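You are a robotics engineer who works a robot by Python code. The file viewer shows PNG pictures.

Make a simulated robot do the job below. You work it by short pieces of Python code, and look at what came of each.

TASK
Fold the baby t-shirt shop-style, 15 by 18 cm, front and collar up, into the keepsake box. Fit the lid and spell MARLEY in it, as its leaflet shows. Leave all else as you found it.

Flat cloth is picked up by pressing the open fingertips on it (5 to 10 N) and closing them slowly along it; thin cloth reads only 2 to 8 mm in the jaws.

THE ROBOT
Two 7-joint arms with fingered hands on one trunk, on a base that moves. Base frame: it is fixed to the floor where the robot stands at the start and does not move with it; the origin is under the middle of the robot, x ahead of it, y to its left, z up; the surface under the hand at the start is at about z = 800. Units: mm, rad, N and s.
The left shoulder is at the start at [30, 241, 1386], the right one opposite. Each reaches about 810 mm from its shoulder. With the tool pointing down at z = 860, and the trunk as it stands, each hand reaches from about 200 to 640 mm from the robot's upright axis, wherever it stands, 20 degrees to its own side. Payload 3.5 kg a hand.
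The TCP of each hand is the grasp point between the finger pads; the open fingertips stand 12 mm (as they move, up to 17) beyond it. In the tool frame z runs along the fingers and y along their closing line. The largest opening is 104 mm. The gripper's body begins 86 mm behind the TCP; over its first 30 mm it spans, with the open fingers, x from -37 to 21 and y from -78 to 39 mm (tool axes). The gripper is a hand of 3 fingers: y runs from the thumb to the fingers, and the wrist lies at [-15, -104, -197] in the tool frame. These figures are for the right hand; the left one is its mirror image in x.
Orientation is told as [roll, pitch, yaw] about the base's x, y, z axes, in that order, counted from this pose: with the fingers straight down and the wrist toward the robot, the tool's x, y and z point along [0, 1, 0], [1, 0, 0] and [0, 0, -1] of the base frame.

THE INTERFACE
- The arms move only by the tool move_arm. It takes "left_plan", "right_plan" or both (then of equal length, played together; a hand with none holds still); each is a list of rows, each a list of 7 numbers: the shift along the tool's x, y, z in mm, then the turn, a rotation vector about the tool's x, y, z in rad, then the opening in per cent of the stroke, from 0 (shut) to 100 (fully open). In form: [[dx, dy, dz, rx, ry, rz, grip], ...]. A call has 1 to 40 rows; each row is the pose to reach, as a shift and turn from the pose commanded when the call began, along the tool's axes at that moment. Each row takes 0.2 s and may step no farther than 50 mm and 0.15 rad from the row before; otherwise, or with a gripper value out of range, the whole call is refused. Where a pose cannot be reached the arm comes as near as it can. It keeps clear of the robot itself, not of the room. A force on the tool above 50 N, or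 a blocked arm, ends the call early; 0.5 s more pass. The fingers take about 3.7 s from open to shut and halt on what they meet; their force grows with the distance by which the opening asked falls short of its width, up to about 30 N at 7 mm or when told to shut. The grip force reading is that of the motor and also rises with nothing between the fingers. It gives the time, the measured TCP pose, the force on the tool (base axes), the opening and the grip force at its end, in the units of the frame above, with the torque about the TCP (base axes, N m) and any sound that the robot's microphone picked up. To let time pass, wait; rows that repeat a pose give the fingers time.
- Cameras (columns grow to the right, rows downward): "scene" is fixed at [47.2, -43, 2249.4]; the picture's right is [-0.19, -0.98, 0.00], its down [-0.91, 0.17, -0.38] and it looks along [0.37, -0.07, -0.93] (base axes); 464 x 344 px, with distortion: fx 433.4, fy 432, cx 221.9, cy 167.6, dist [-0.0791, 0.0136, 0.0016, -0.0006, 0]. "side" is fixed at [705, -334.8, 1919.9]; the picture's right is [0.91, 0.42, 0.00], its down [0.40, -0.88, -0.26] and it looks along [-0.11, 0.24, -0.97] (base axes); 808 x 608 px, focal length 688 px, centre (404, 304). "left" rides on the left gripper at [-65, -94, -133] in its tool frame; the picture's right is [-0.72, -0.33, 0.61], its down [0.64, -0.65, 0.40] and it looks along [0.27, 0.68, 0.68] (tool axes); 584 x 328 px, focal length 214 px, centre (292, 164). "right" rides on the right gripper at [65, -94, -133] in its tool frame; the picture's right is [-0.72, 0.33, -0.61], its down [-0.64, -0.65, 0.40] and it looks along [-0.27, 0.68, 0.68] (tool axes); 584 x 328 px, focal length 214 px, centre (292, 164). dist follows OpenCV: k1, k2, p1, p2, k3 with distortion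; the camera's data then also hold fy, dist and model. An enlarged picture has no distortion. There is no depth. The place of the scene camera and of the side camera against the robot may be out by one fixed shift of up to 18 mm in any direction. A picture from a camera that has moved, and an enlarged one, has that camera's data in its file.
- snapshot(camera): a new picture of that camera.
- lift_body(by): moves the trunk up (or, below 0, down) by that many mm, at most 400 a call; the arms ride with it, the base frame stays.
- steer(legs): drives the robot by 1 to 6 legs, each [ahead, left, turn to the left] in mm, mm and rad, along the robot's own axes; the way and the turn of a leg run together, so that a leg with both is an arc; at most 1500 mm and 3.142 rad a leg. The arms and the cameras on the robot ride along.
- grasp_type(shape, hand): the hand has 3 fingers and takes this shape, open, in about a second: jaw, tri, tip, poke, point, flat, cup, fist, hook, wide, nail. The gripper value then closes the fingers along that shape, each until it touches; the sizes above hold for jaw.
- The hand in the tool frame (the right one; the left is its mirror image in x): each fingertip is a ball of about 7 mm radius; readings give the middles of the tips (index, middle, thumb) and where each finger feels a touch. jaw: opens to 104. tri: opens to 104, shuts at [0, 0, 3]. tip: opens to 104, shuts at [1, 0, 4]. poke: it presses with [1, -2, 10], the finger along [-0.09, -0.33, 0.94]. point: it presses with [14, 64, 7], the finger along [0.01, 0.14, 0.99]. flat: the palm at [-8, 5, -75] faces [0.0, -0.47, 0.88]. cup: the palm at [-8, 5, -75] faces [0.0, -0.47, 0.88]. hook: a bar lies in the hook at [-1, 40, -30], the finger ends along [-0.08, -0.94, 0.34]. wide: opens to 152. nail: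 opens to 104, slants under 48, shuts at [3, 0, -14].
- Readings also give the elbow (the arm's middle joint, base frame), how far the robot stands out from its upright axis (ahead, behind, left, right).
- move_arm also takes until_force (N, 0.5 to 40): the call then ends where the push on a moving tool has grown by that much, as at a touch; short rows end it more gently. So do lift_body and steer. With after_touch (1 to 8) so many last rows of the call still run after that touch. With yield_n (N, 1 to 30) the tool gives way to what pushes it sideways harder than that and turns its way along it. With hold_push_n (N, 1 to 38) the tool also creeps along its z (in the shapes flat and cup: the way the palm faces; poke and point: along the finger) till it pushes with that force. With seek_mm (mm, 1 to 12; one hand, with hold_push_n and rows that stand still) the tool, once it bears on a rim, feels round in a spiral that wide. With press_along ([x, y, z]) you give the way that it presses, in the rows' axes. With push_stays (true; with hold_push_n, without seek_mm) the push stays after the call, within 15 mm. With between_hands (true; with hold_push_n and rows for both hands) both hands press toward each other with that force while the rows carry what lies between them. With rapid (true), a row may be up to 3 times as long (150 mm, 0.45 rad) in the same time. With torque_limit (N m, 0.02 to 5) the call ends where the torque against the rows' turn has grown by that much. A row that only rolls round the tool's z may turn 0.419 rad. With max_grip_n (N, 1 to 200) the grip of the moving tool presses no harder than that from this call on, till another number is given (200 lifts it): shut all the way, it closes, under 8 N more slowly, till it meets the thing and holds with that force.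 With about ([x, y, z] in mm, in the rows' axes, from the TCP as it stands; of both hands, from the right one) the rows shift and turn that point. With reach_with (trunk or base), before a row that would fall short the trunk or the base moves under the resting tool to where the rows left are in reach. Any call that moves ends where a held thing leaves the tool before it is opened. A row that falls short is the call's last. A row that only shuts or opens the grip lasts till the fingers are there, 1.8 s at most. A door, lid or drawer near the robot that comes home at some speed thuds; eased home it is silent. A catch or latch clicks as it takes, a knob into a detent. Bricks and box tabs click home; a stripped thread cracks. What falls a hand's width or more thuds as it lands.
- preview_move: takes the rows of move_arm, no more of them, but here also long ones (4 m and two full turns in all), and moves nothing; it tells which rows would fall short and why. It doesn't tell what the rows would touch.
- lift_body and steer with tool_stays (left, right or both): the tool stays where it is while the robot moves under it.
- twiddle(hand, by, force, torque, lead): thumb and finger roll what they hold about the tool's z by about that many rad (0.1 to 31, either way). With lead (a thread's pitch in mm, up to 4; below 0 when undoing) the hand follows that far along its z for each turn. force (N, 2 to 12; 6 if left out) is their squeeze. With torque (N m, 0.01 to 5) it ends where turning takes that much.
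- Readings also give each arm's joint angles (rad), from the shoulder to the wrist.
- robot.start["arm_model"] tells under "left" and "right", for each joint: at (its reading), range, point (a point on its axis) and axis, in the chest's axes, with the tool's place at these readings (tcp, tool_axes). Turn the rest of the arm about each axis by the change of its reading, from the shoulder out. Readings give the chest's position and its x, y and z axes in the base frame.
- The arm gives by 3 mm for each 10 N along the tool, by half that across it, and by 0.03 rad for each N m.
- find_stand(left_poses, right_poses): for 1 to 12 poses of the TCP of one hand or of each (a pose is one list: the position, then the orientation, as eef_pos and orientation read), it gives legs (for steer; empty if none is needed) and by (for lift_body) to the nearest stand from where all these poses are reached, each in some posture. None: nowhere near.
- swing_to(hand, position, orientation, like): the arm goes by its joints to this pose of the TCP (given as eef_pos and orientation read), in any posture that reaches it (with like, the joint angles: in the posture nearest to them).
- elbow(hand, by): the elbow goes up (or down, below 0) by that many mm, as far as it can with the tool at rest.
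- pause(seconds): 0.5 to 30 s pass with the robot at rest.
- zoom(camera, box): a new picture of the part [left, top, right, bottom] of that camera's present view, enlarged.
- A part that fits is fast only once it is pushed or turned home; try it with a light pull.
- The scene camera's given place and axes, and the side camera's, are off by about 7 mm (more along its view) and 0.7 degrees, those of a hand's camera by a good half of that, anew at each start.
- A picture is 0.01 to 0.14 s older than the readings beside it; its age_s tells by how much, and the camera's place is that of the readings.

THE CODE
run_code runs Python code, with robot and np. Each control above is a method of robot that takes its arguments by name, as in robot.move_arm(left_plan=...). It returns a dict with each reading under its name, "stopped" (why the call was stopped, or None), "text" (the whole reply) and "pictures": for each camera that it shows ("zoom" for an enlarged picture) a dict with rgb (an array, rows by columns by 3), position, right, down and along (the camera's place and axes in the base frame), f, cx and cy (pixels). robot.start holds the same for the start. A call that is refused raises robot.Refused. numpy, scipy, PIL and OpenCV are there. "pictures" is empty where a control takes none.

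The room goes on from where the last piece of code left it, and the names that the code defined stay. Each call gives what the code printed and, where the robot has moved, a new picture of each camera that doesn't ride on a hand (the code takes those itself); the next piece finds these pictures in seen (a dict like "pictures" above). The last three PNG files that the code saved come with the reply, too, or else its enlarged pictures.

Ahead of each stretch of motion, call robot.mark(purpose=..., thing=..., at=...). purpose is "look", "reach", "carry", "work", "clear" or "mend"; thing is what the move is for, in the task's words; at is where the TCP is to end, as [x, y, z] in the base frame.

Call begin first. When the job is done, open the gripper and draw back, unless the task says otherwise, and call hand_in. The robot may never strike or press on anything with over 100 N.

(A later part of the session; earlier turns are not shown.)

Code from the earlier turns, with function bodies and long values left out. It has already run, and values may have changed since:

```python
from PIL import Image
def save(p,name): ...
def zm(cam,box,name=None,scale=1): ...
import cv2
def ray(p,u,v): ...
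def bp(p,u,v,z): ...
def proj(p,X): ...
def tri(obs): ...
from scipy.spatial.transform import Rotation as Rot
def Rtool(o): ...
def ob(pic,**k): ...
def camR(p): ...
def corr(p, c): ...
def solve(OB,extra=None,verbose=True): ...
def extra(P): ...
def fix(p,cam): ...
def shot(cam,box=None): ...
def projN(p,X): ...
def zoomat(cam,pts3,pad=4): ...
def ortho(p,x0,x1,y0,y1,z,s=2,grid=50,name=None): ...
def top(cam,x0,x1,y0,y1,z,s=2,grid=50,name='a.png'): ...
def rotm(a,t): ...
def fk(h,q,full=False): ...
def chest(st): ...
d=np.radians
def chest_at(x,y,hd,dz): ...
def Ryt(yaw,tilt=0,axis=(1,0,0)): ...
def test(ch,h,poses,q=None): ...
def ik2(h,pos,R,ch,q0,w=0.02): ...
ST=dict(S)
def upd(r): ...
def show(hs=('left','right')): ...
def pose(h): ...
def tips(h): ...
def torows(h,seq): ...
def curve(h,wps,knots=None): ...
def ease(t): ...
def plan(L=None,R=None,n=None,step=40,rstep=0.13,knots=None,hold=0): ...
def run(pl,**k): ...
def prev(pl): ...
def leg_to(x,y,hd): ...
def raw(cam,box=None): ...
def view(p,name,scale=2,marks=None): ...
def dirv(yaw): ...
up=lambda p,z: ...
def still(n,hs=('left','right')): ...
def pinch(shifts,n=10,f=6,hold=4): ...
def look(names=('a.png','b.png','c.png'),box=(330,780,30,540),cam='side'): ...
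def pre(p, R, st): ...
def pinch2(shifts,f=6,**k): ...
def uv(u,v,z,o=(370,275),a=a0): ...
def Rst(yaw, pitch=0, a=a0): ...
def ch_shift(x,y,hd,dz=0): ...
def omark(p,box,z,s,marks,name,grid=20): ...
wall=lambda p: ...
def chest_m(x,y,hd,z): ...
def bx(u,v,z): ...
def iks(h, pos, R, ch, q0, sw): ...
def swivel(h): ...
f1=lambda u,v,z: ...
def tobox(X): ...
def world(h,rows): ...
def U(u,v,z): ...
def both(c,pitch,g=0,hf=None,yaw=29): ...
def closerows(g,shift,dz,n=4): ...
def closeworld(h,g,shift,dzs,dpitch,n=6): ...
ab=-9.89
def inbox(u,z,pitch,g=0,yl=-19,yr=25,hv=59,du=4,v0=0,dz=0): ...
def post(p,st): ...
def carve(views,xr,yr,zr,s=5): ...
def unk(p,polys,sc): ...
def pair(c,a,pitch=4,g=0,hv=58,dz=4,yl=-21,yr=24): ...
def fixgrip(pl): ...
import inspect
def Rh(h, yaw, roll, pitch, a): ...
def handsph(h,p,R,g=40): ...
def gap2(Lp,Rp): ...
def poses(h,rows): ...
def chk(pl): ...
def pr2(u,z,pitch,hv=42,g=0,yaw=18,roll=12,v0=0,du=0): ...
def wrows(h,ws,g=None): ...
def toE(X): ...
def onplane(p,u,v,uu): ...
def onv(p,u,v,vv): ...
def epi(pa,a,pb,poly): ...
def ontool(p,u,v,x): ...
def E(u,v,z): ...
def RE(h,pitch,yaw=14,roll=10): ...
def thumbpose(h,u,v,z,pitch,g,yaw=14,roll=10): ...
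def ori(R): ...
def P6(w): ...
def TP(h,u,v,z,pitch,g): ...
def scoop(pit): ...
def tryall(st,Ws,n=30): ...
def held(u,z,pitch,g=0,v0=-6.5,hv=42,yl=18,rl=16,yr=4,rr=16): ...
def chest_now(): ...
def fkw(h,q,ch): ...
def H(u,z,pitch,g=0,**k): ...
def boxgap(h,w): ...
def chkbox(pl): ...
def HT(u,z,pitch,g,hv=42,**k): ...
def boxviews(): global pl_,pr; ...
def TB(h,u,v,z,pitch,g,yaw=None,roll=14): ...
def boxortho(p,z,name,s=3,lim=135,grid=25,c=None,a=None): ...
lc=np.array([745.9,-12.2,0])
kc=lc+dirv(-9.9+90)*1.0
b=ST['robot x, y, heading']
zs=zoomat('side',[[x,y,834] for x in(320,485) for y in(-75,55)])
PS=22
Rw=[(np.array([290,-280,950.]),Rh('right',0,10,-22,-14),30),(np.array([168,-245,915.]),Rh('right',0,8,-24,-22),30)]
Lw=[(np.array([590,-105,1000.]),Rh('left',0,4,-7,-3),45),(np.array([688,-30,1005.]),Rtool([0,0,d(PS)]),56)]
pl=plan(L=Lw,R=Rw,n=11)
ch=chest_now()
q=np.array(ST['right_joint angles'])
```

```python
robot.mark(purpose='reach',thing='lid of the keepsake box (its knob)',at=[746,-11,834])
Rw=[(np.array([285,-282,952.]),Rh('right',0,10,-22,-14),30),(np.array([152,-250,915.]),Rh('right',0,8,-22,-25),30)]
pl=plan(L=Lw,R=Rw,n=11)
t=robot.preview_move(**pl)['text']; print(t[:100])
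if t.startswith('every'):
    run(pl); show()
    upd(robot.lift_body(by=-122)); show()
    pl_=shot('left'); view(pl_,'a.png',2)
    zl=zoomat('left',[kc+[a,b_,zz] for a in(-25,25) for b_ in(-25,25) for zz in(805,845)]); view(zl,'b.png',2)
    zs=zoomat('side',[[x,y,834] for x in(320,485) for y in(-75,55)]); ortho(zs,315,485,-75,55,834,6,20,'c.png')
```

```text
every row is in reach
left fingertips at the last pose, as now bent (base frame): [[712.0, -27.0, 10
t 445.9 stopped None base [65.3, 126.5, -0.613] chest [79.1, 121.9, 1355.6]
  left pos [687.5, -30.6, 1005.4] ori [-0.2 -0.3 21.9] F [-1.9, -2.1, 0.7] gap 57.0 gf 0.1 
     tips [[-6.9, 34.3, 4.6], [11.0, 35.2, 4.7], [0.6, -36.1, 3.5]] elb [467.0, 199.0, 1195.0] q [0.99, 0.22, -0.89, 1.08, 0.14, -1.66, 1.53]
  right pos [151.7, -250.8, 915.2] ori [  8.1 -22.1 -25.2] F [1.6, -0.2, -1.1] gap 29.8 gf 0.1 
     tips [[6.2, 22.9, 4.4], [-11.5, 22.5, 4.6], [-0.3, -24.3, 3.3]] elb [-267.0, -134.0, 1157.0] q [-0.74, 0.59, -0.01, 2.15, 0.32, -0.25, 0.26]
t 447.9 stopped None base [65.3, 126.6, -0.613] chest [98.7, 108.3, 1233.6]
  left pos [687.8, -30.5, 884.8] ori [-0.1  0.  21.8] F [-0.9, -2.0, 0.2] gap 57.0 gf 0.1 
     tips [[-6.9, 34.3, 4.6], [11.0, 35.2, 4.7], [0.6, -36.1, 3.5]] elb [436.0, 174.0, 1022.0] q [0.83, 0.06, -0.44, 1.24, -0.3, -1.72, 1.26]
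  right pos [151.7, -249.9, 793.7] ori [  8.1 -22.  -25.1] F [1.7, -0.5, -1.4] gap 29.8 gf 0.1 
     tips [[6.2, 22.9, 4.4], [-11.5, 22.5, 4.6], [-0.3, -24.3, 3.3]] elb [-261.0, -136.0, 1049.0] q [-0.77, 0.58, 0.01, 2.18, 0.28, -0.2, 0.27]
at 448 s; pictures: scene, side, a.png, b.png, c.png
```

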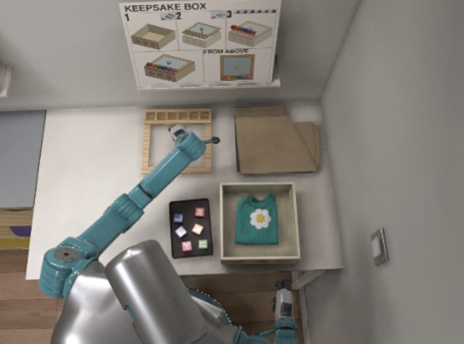

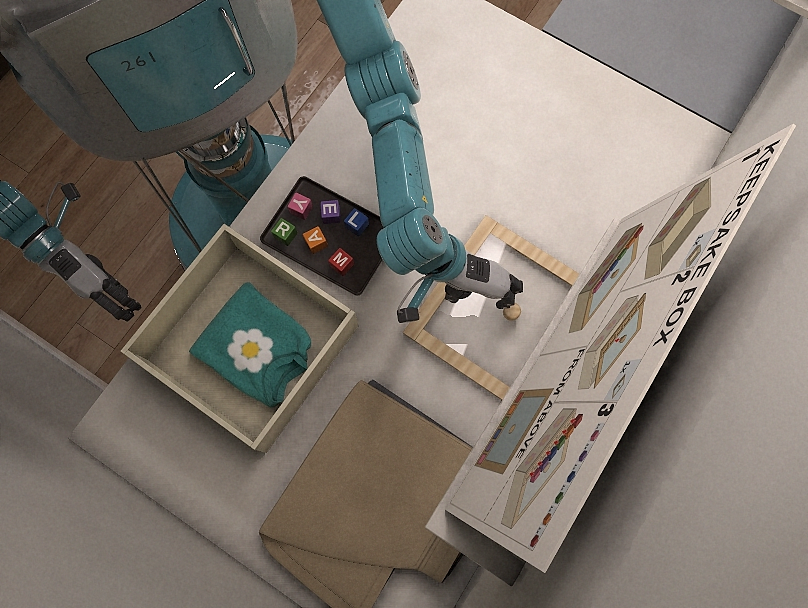

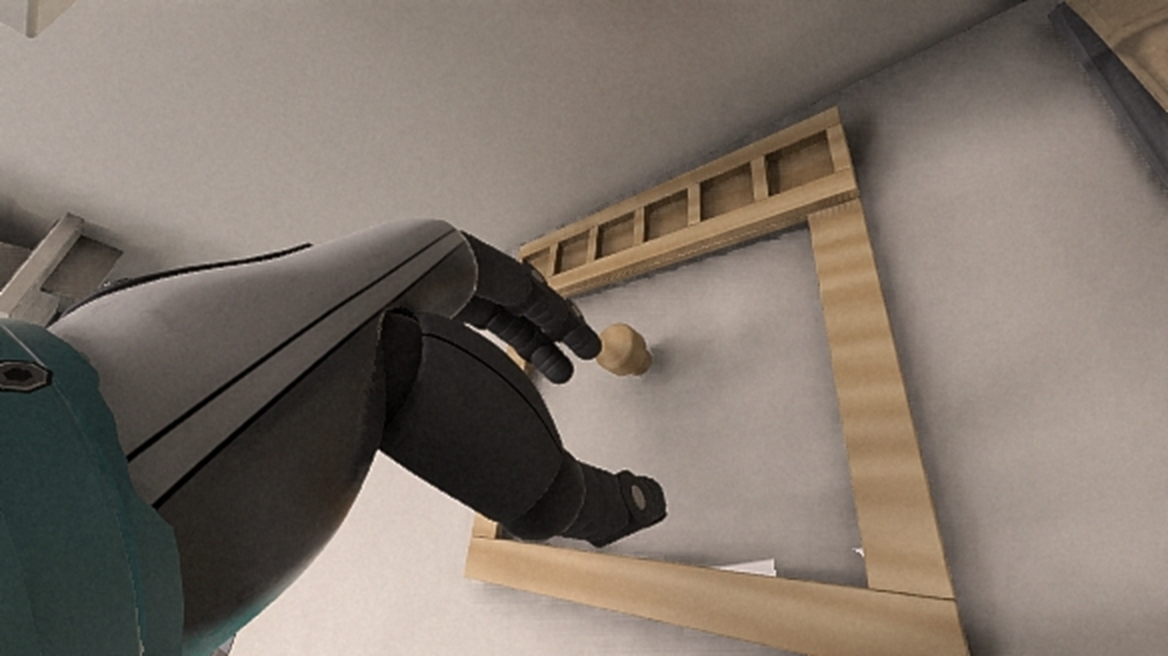

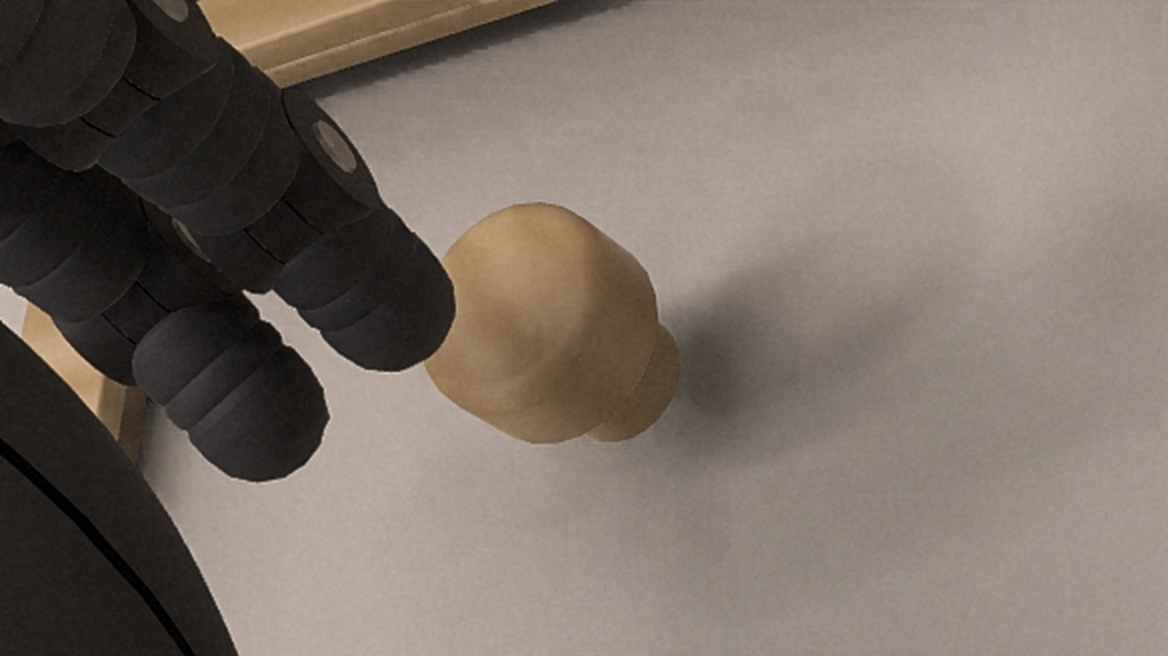

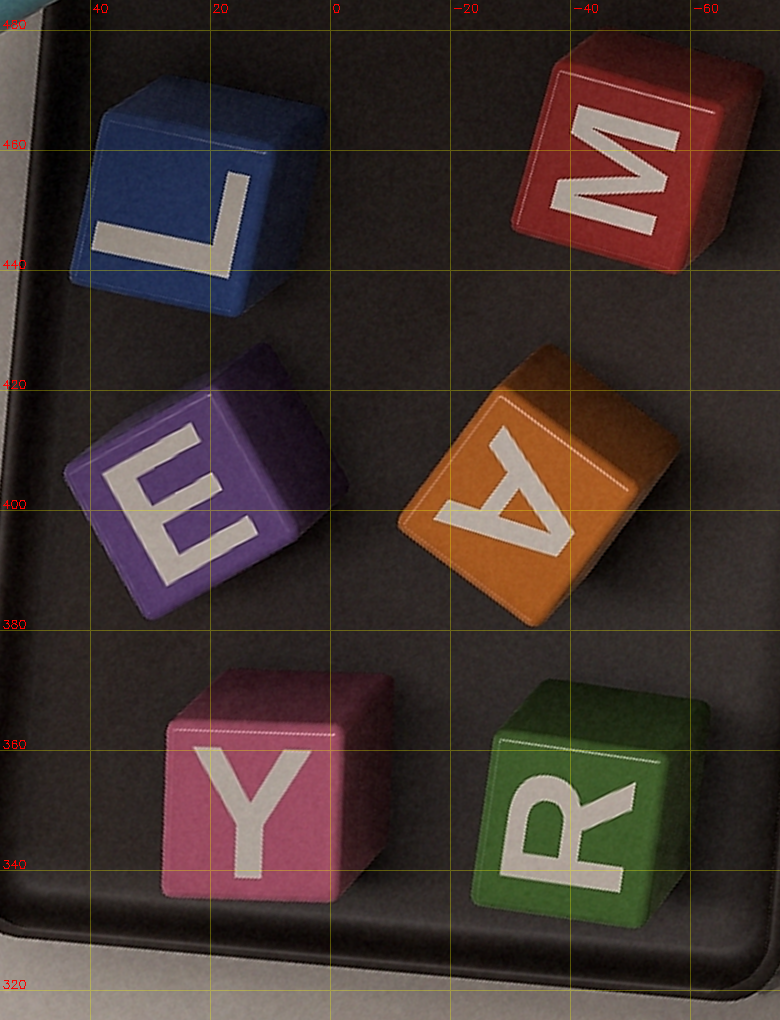

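```python
zs=zoomat('side',[bx(u,v,zz) for u in(-135,135) for v in(-135,135) for zz in(880,890)]); S_box=zs
boxortho(zs,889.6,'a.png',s=3.5,lim=135,grid=0)
im=np.array(Image.open('a.png'))
for hu,hv_,col in((127,124.5,(255,0,0)),(120,117.5,(0,0,255))):
    for su in(-1,1):
        for sv in(-1,1): cv2.drawMarker(im,(int((135-sv*hv_)*3.5),int((135-su*hu)*3.5)),col,0,15,1)
Image.fromarray(im).save('a.png')
zr_=zoomat('left',[kc+dirv(-9.9)*a+dirv(80.1)*b_+[0,0,821] for a in(70,130) for b_ in(-128,128)])
boxortho(zr_,821,'b.png',s=4,lim=135,grid=25,c=kc,a=-9.9); Image.open('b.png').crop((0,0,1080,330)).save('b.png')
im=cv2.resize(zl['rgb'].astype(np.uint8),None,fx=2,fy=2,interpolation=cv2.INTER_CUBIC)
th=np.linspace(0,2*np.pi,60)
for r_,zz,col in((14,839.3,(255,0,0)),(14,825,(0,255,0)),(9,810,(0,0,255))):
    q=projN(zl,np.stack([kc[0]+r_*np.cos(th),kc[1]+r_*np.sin(th),np.full(60,zz)],-1))*2
    cv2.polylines(im,[q.astype(np.int32)],True,col,1)
Image.fromarray(im).save('c.png')
```

```text
at 448 s; pictures: a.png, b.png, c.png
```

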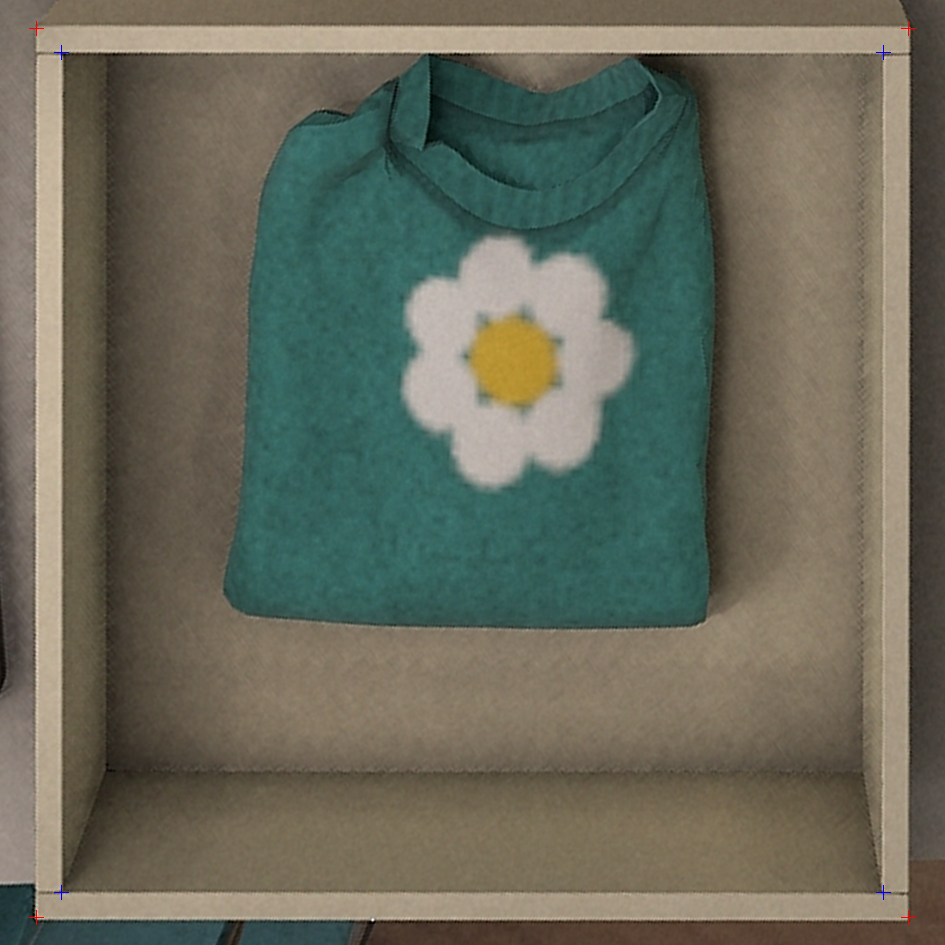

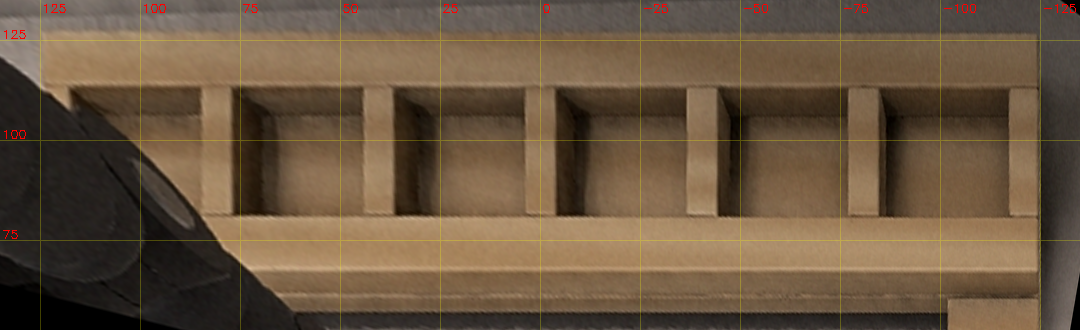

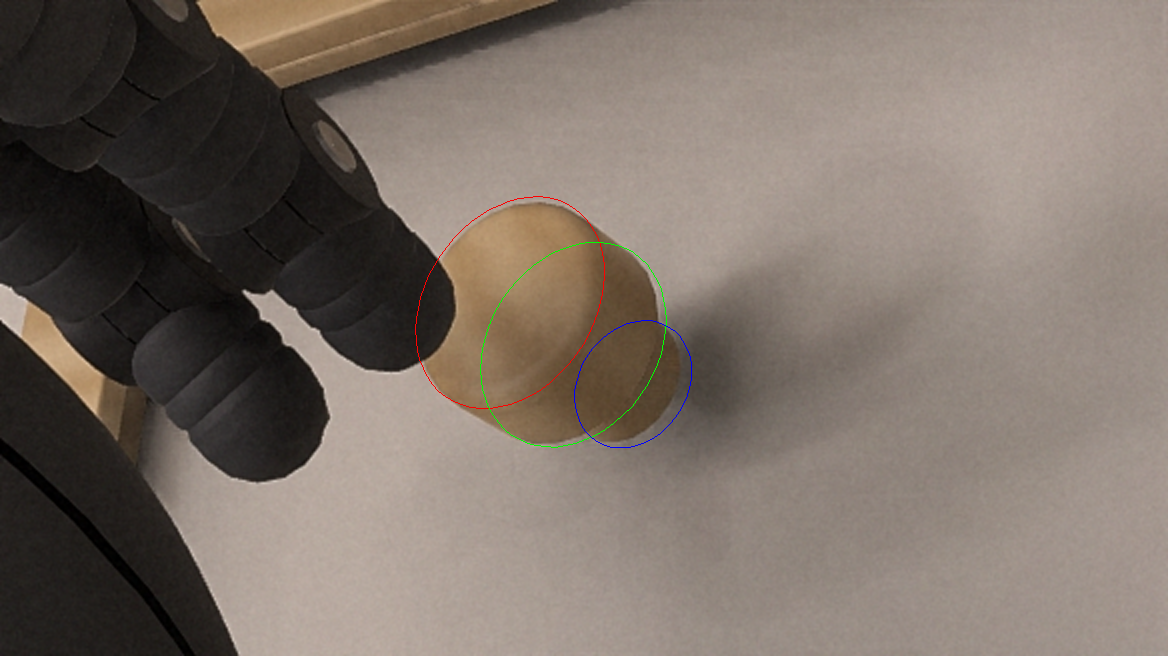

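```python
Rk=Rtool([0,0,d(PS)]); pk=kc+[0,0,836.2]-Rk@np.array([1.5,0.6,0])
pl=plan(L=[(pk+[-14,-5,36],Rk,54),(pk+[-1,0,16],Rk,48),(pk,Rk,42)],n=7)
t=robot.preview_move(**pl)['text']; print(t[:100])
ext=torows('left',[(pk,Rk,0),(pk+[-30,-10,60],Rk,0),(np.array([600,-80,950.]),Rtool([0,0,d(PS-70)]),0),(np.array([470,-170,950.]),Rtool([0,0,d(PS-140)]),0),(bx(0,0,945),Rtool([0,0,d(PS-180)]),0),(bx(0,0,912),Rtool([0,0,d(PS-180)]),0)])
t2=robot.preview_move(left_plan=ext)['text']; print(t2[:300])
if t.startswith('every') and t2.startswith('every'):
    run(pl); show()
    zl=zoomat('left',[kc+[a,b_,zz] for a in(-35,35) for b_ in(-35,35) for zz in(805,850)]); view(zl,'a.png',2)
```

```text
every row is in reach
left fingertips at the last pose, as now bent (base frame): [[781.0, -6.0, 831
every row is in reach
left fingertips at the last pose, as now bent (base frame): [[346.0, -238.0, 905.0], [351.0, -256.0, 905.0], [414.0, -218.0, 906.0]]
t 449.8 stopped None base [65.3, 126.5, -0.613] chest [99.1, 108.1, 1233.5]
  left pos [745.9, -12.8, 834.7] ori [ 0.   0.  21.8] F [-0.9, -1.0, 0.8] gap 43.0 gf 0.0 
     tips [[-5.8, 27.5, 4.6], [10.7, 29.4, 4.3], [-0.2, -28.9, 2.8]] elb [455.0, 169.0, 1043.0] q [0.92, 0.08, -0.41, 0.88, -0.27, -1.42, 1.27]
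  right pos [152.1, -250.1, 793.0] ori [  8.1 -22.  -25.1] F [1.7, -0.3, -1.4] gap 29.8 gf 0.1 
     tips [[6.2, 22.9, 4.4], [-11.5, 22.5, 4.6], [-0.3, -24.3, 3.3]] elb [-261.0, -136.0, 1048.0] q [-0.77, 0.58, 0.01, 2.18, 0.28, -0.2, 0.27]
at 450 s; pictures: scene, side, a.png
```

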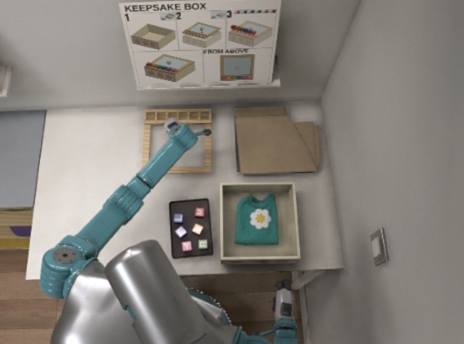

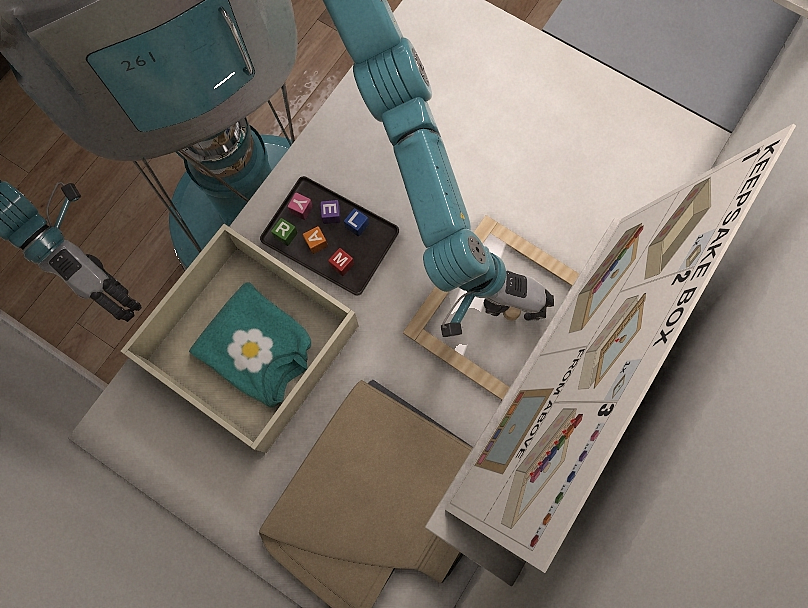

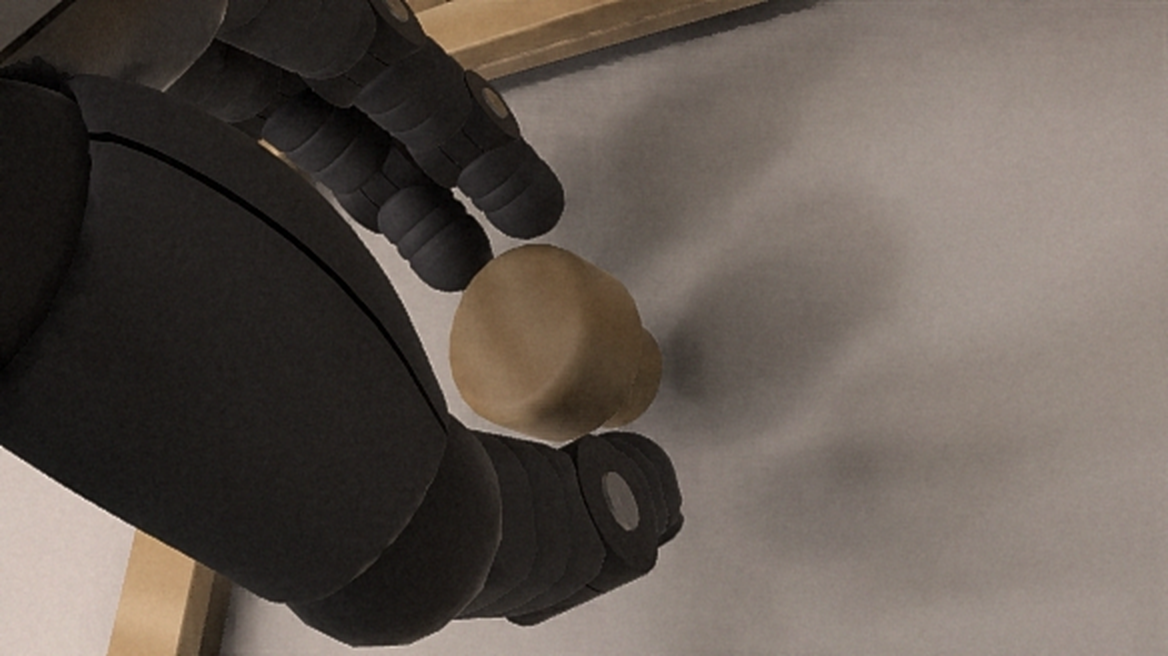

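```python
robot.mark(purpose='carry',thing='lid onto the keepsake box, rail over the flowers',at=[float(x) for x in bx(0,0,920)])
run({'left_plan':[[0,0,-1,0,0,0,32],[0,0,-1,0,0,0,26],[0,0,-1,0,0,0,0],[0,0,-1,0,0,0,0],[0,0,-1,0,0,0,0]]}); show()
F0=np.array(ST['left_contact_force']); T0=np.array(ST['left_wrist_torque']); p0L,R0L=pose('left')
print(F0,T0,ST.get('left_touch'))
zs=zoomat('side',[lc+[a,b_,812] for a in(-150,110) for b_ in(-150,150)]); boxortho(zs,812,'a.png',s=3,lim=140,c=kc,a=-9.9)
```

```text
t 452.0 stopped None base [65.3, 126.5, -0.613] chest [99.0, 108.0, 1233.5]
  left pos [746.0, -13.0, 836.3] ori [ 0.   0.  21.9] F [-0.3, -0.9, 1.9] gap 19.5 gf 28.6 
     tips [[-6.2, 16.0, 4.6], [11.4, 16.7, 2.9], [0.2, -17.5, 2.6]] elb [455.0, 169.0, 1043.0] q [0.92, 0.08, -0.41, 0.88, -0.27, -1.43, 1.27]
  right pos [152.0, -250.1, 792.9] ori [  8.1 -22.  -25.1] F [1.9, -0.3, -1.3] gap 29.8 gf 0.1 
     tips [[6.2, 22.9, 4.4], [-11.5, 22.5, 4.6], [-0.3, -24.3, 3.3]] elb [-261.0, -136.0, 1048.0] q [-0.77, 0.58, 0.01, 2.18, 0.28, -0.2, 0.27]
[-0.3 -0.9  1.9] [0.1 0.  0.1] [[-6.0, 12.7, 4.2], [8.7, 12.2, 3.3], [0.4, -12.2, 2.9]]
at 452 s; pictures: scene, side, a.png
```

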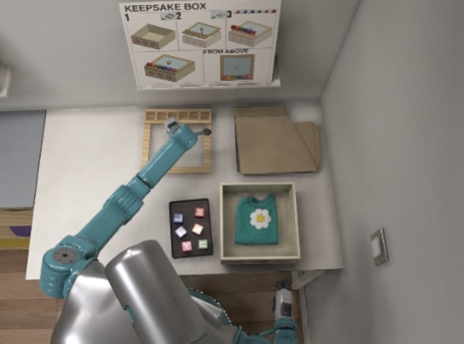

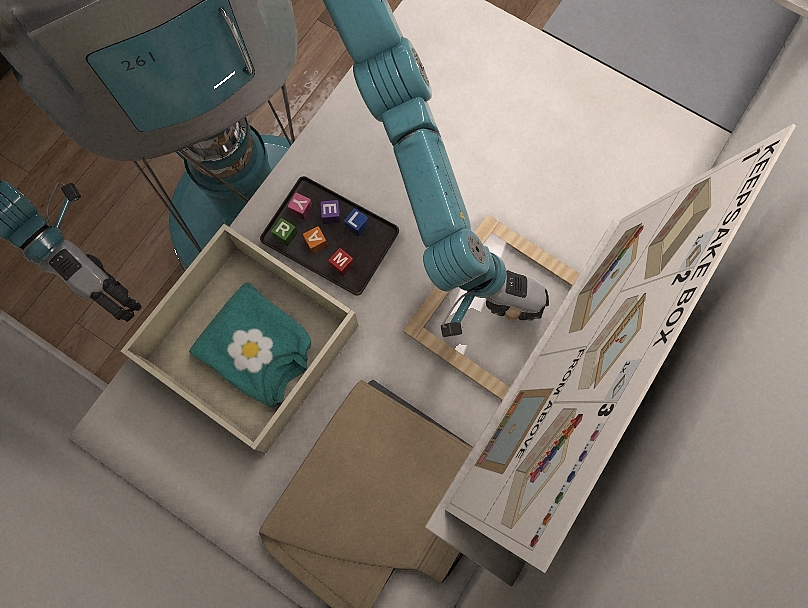

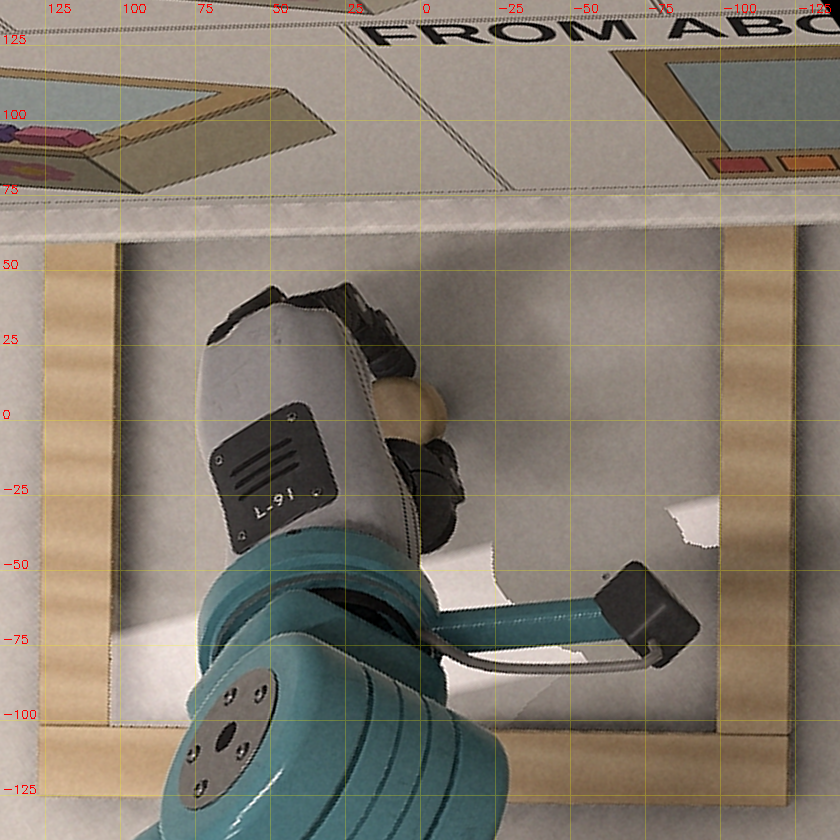

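```python
# lid model in the tool frame, from its pose on the table
aL=-10.8
def lidpts(c,a,tilt=np.eye(3)):
    P=np.array([[su*127.5,sv*124.6,0] for su,sv in((-1,1),(-1,-1),(1,-1),(1,1))],float)
    return np.array(c)+P@(tilt@Rot.from_euler('z',d(a)).as_matrix()).T
Lid_t=(lidpts(kc+[0,0,812],aL)-p0L)@R0L     # frame-top corners: NL,NR,FR,FL (FR,FL are under the rail)
pl=plan(L=[(p0L+[-3,-1,25],R0L,0),(p0L+[-18,-10,62],Rtool([0,0,d(PS-3)]),0)],n=5)
run(pl); show(); print(np.array(ST['left_contact_force'])-F0,np.array(ST['left_wrist_torque'])-T0,ST.get('left_touch'))
def lidnow():
    p,R=pose('left'); return p+Lid_t@R.T
def overlay(p,P,name,sc=2):
    im=cv2.resize(p['rgb'].astype(np.uint8),None,fx=sc,fy=sc,interpolation=cv2.INTER_CUBIC)
    pts=np.concatenate([np.linspace(P[i],P[(i+1)%len(P)],30) for i in range(len(P))])
    for q in projN(p,pts)*sc:
        if np.all(np.abs(q)<5000): cv2.circle(im,(int(q[0]),int(q[1])),1,(255,0,0),-1)
    Image.fromarray(im).save(name)
P=lidnow(); pl_=shot('left'); overlay(pl_,P,'a.png')
zc=zoomat('scene',P); overlay(zc,P,'b.png')
zs=zoomat('side',P); overlay(zs,P,'c.png',1)
```

```text
t 453.5 stopped stopped in row 5 (left hand): the held thing left the tool; the commanded pose is now the measured one base [65.3, 126.5, -0.613] chest [99.1, 108.0, 1233.5]
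  left pos [728.1, -22.7, 898.2] ori [ 0.4 -0.3 19.2] F [-1.0, -1.8, 0.4] gap 8.0 gf 0.1 
     tips [[-3.5, 8.5, 1.0], [11.0, 5.9, 2.9], [0.2, -3.8, 0.3]] elb [455.0, 172.0, 1041.0] q [0.91, 0.09, -0.4, 1.14, -0.26, -1.64, 1.16]
  right pos [152.3, -250.2, 792.9] ori [  8.1 -22.  -25.1] F [1.7, -0.1, -1.4] gap 29.8 gf 0.1 
     tips [[6.2, 22.9, 4.4], [-11.5, 22.5, 4.6], [-0.3, -24.3, 3.3]] elb [-261.0, -136.0, 1048.0] q [-0.77, 0.58, 0.01, 2.18, 0.28, -0.2, 0.27]
[-0.7 -0.9 -1.5] [ 0.1 -0.1  0. ] [[-6.0, 12.7, 4.2], [8.7, 12.2, 3.3], [0.4, -12.2, 2.9]]
at 454 s; pictures: scene, side, a.png, b.png, c.png
```

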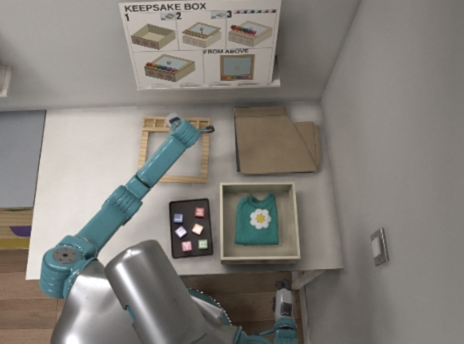

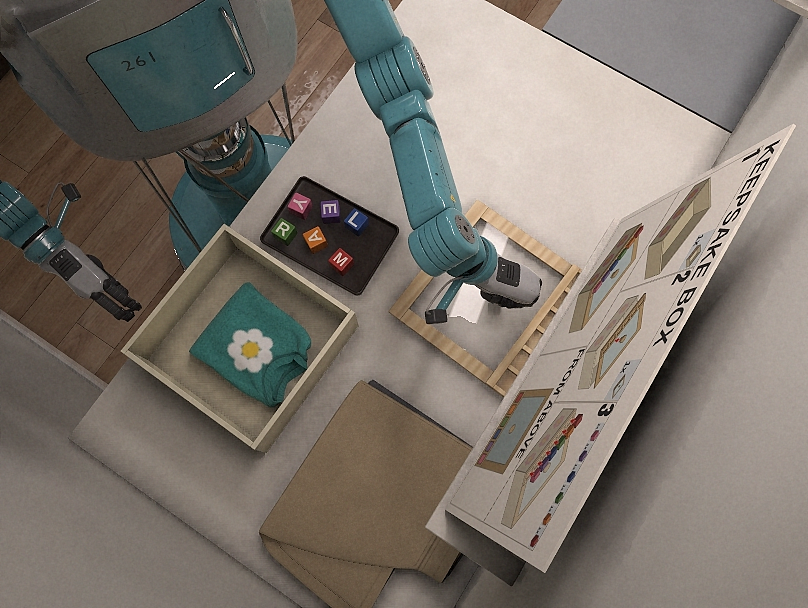

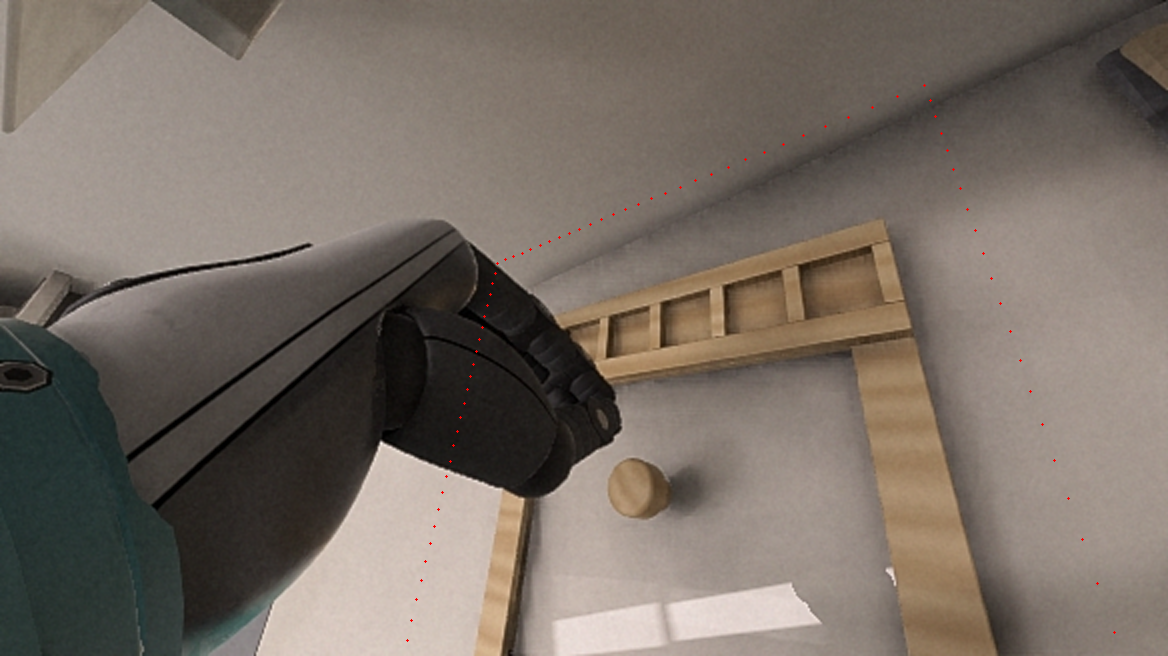

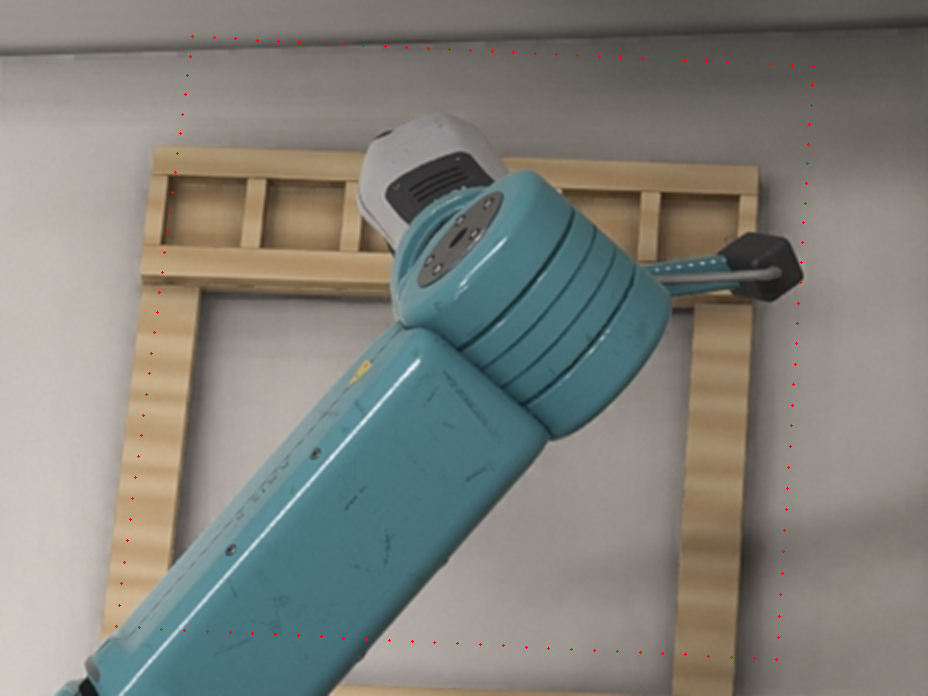

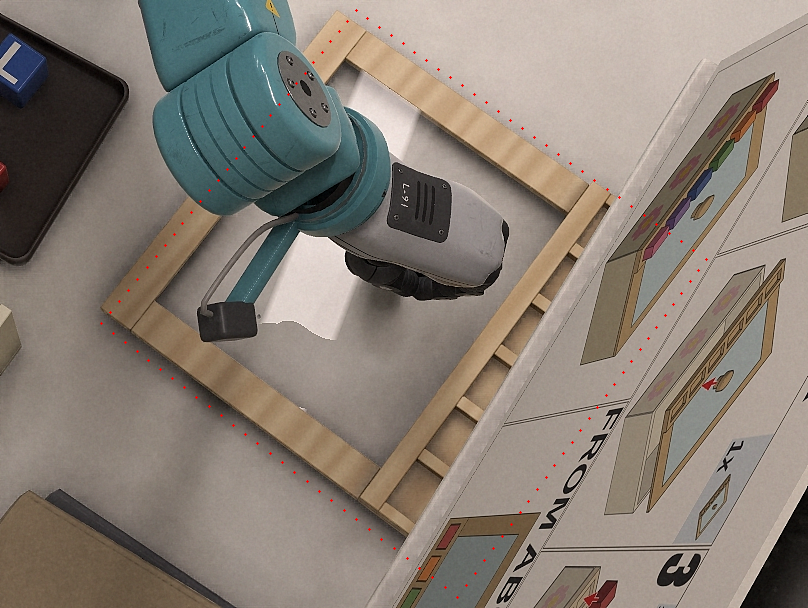

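```python
print([l for l in ST['text'].split('\n') if 'sound' in l or 'hear' in l or 'thud' in l])
zs=zoomat('side',[lc+[a,b_,812] for a in(-190,100) for b_ in(-150,170)]); 
zl=shot('left',[280,205,360,280]); view(zl,'b.png',2)
c0=np.array([712,0,0.]); boxortho(zs,812,'a.png',s=3,lim=150,c=c0,a=-13)
pl_=shot('left'); print(bp(pl_,632/2,487/2,839.3))
boxortho(pl_,821,'c.png',s=3,lim=150,c=c0,a=-13)
```

```text
[]
[714.2   2.9 839.3]
at 454 s; pictures: b.png, a.png, c.png
```

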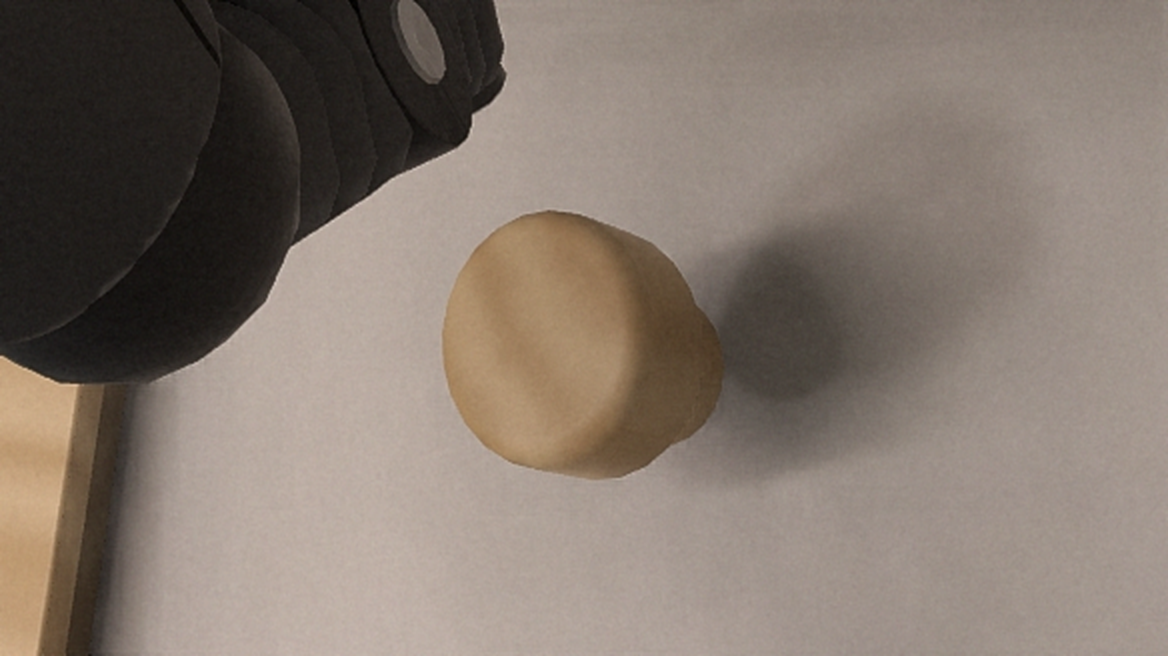

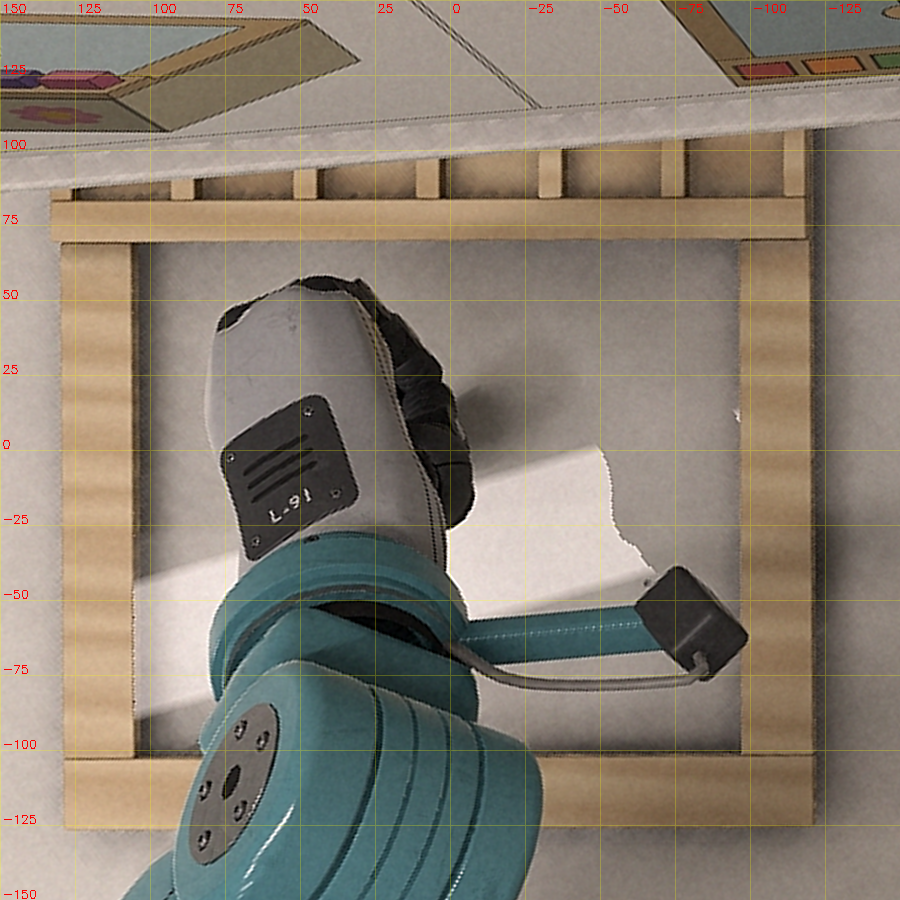

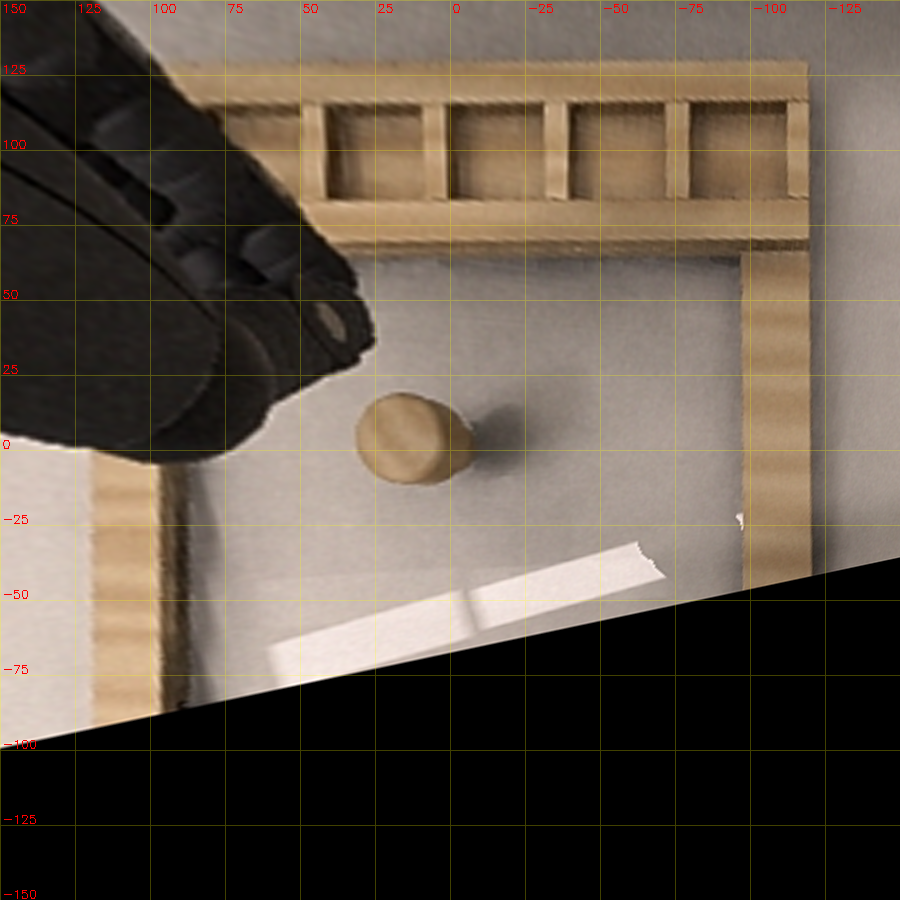

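```python
kc=np.array([714.4,3.5,0]); aL=-12.75
CU={'M':(456.5,-48,75.5),'A':(400.5,-31.3,-127),'R':(346.7,-40.4,83.5),'L':(448.4,25.2,79),'E':(401,24.7,29),'Y':(350,12.3,-1)}
PV=dict(zip('MARLEY',(101.1,60.7,20.2,-20.2,-60.7,-101.1)))
REL={'Y':-90,'A':-90,'L':-90,'M':-180,'R':-180,'E':-180}   # hand yaw minus letter-up
def Ry(y,pitch=0): return Rtool([0,0,d(y)])@Rot.from_rotvec([d(pitch),0,0]).as_matrix()
def seqtest(st,W,h='left'):
    rows=[]; y0=np.degrees(ST[h+'_orientation'][2])+np.degrees(st[2]-ST['robot x, y, heading'][2]); p0=post(pose(h)[0],st); idx=[]
    for p,y in W:
        n=max(1,int(np.ceil(abs(y-y0)/80)))
        for i in range(1,n+1): rows.append((*pre(p0+(np.array(p)-p0)*i/n,Rtool([0,0,d(y0+(y-y0)*i/n)]),st),30))
        idx.append(len(rows)); p0=np.array(p,float); y0=y
    return idx,robot.preview_move(**{h+'_plan':torows(h,rows)})['text'].split('\n'+h+' fingertips')[0][:230]
for st in((60,55,-35),(45,35,-35),(30,30,-32)):
    s=(st[0],st[1],d(st[2])); print(st)
    print(' lid',seqtest(s,[(kc+[0,0,823],aL),(np.array([560,-110,950.]),-100),(bx(0,0,945),-189.9),(bx(0,0,905),-189.9)]))
    for k in 'YALMRE':
        x,y,a=CU[k]; yp=a+REL[k]; yq=ab+REL[k]
        print(' ',k,seqtest(s,[((x,y,900),yp),((x,y,828),yp),((x,y,950),yp),(bx(-97.3,PV[k],950),yq),(bx(-97.3,PV[k],925),yq)]))
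```

```text
(60, 55, -35)
 lid ([1, 3, 5, 6], 'left hand would fall short: row 5, 6 (row 5: joint 2, 7 at its end (1 is at the shoulder); short by 33.0 mm and 1.71 rad; another posture of the arm reaches the last pose; with reach_with the robot looks for a place from which the')
  Y ([2, 3, 4, 5, 6], 'left hand would fall short: row 2, 3, 4, 5 (row 2: joint 4 at its end (1 is at the shoulder); short by 64.0 mm and 0.314 rad; another posture of the arm reaches the last pose; with reach_with the robot looks for a place from which')
  A ([3, 4, 5, 7, 8], 'left hand would fall short: row 3, 4, 5, 6, 7, 8 (row 3: joint 6, 7 at its end (1 is at the shoulder); short by 43.0 mm and 1.833 rad; another posture of the arm reaches the last pose; with reach_with the robot looks for a place f')
  L ([1, 2, 3, 5, 6], 'left hand would fall short: row 3, 4 (row 3: joint 4 at its end (1 is at the shoulder); short by 52.0 mm and 0.0 rad; another posture of the arm reaches the last pose; with reach_with the robot looks for a place from which the row')
  M ([2, 3, 4, 6, 7], "left hand would fall short: row 6 (row 6: the arm would meet the robot's body; short by 63.0 mm and 4.136 rad; another posture of the arm reaches the last pose; with reach_with the robot looks for a place from which the rows are i")
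  R ([2, 3, 4, 6, 7], 'left hand would fall short: row 4, 6 (row 4: joint 4 at its end (1 is at the shoulder); short by 31.0 mm and 0.0 rad; another posture of the arm reaches the last pose; with reach_with the robot looks for a place from which the row')
  E ([3, 4, 5, 6, 7], 'left hand would fall short: row 6, 7 (row 6: joint 4 at its end (1 is at the shoulder); short by 270.0 mm and 4.677 rad; another posture of the arm reaches the last pose; with reach_with the robot looks for a place from which the ')
(45, 35, -35)
 lid ([1, 3, 5, 6], 'left hand would fall short: row 5, 6 (row 5: joint 2, 7 at its end (1 is at the shoulder); short by 33.0 mm and 1.641 rad; another posture of the arm reaches the last pose; with reach_with the robot looks for a place from which th')
  Y ([2, 3, 4, 5, 6], 'left hand would fall short: row 2, 4, 5 (row 2: joint 4 at its end (1 is at the shoulder); short by 62.0 mm and 0.314 rad; another posture of the arm reaches the last pose; with reach_with the robot looks for a place from which th')
  A ([3, 4, 5, 7, 8], 'left hand would fall short: row 3, 4, 5, 6 (row 3: joint 6, 7 at its end (1 is at the shoulder); short by 41.0 mm and 1.798 rad; another posture of the arm reaches the last pose; with reach_with the robot looks for a place from wh')
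  L ([1, 2, 3, 5, 6], 'left hand would fall short: row 1, 3, 4 (row 1: joint 4 at its end (1 is at the shoulder); short by 9.0 mm and 0.017 rad; another posture of the arm reaches the last pose; with reach_with the robot looks for a place from which the')
  M ([2, 3, 4, 6, 7], 'left hand would fall short: row 6, 7 (row 6: joint 4 at its end (1 is at the shoulder); short by 65.0 mm and 4.241 rad; another posture of the arm reaches the last pose; with reach_with the robot looks for a place from which the r')
  R ([2, 3, 4, 6, 7], 'left hand would fall short: row 4, 6 (row 4: joint 4 at its end (1 is at the shoulder); short by 40.0 mm and 0.0 rad; another posture of the arm reaches the last pose; with reach_with the robot looks for a place from which the row')
  E ([3, 4, 5, 6, 7], 'left hand would fall short: row 6, 7 (row 6: joint 4 at its end (1 is at the shoulder); short by 272.0 mm and 4.695 rad; another posture of the arm reaches the last pose; with reach_with the robot looks for a place from which the ')
(30, 30, -32)
 lid ([1, 3, 5, 6], 'left hand would fall short: row 5, 6 (row 5: joint 6, 7 at its end (1 is at the shoulder); short by 34.0 mm and 1.728 rad; another posture of the arm reaches the last pose; with reach_with the robot looks for a place from which th')
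  Y ([2, 3, 4, 5, 6], 'left hand would fall short: row 2, 4, 5 (row 2: joint 4 at its end (1 is at the shoulder); short by 19.0 mm and 0.087 rad; another posture of the arm reaches the last pose; with reach_with the robot looks for a place from which th')
  A ([3, 4, 5, 7, 8], 'left hand would fall short: row 3, 4, 5, 6, 7, 8 (row 3: joint 6, 7 at its end (1 is at the shoulder); short by 36.0 mm and 1.676 rad; another posture of the arm reaches the last pose; with reach_with the robot looks for a place f')
  L ([1, 2, 3, 5, 6], 'left hand would fall short: row 3, 4 (row 3: joint 4 at its end (1 is at the shoulder); short by 32.0 mm and 0.0 rad; another posture of the arm reaches the last pose; with reach_with the robot looks for a place from which the row')
  M ([2, 3, 4, 6, 7], 'left hand would fall short: row 6, 7 (row 6: joint 6, 7 at its end (1 is at the shoulder); short by 39.0 mm and 2.548 rad; another posture of the arm reaches the last pose; with reach_with the robot looks for a place from which th')
  R ([2, 3, 4, 6, 7], "left hand would fall short: row 6 (row 6: the arm would meet the robot's body; short by 66.0 mm and 4.381 rad; another posture of the arm reaches the last pose; with reach_with the robot looks for a place from which the rows are i")
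  E ([3, 4, 5, 6, 7], 'left hand would fall short: row 6, 7 (row 6: joint 4 at its end (1 is at the shoulder); short by 256.0 mm and 4.416 rad; another posture of the arm reaches the last pose; with reach_with the robot looks for a place from which the ')
at 454 s; pictures: scene, side
```

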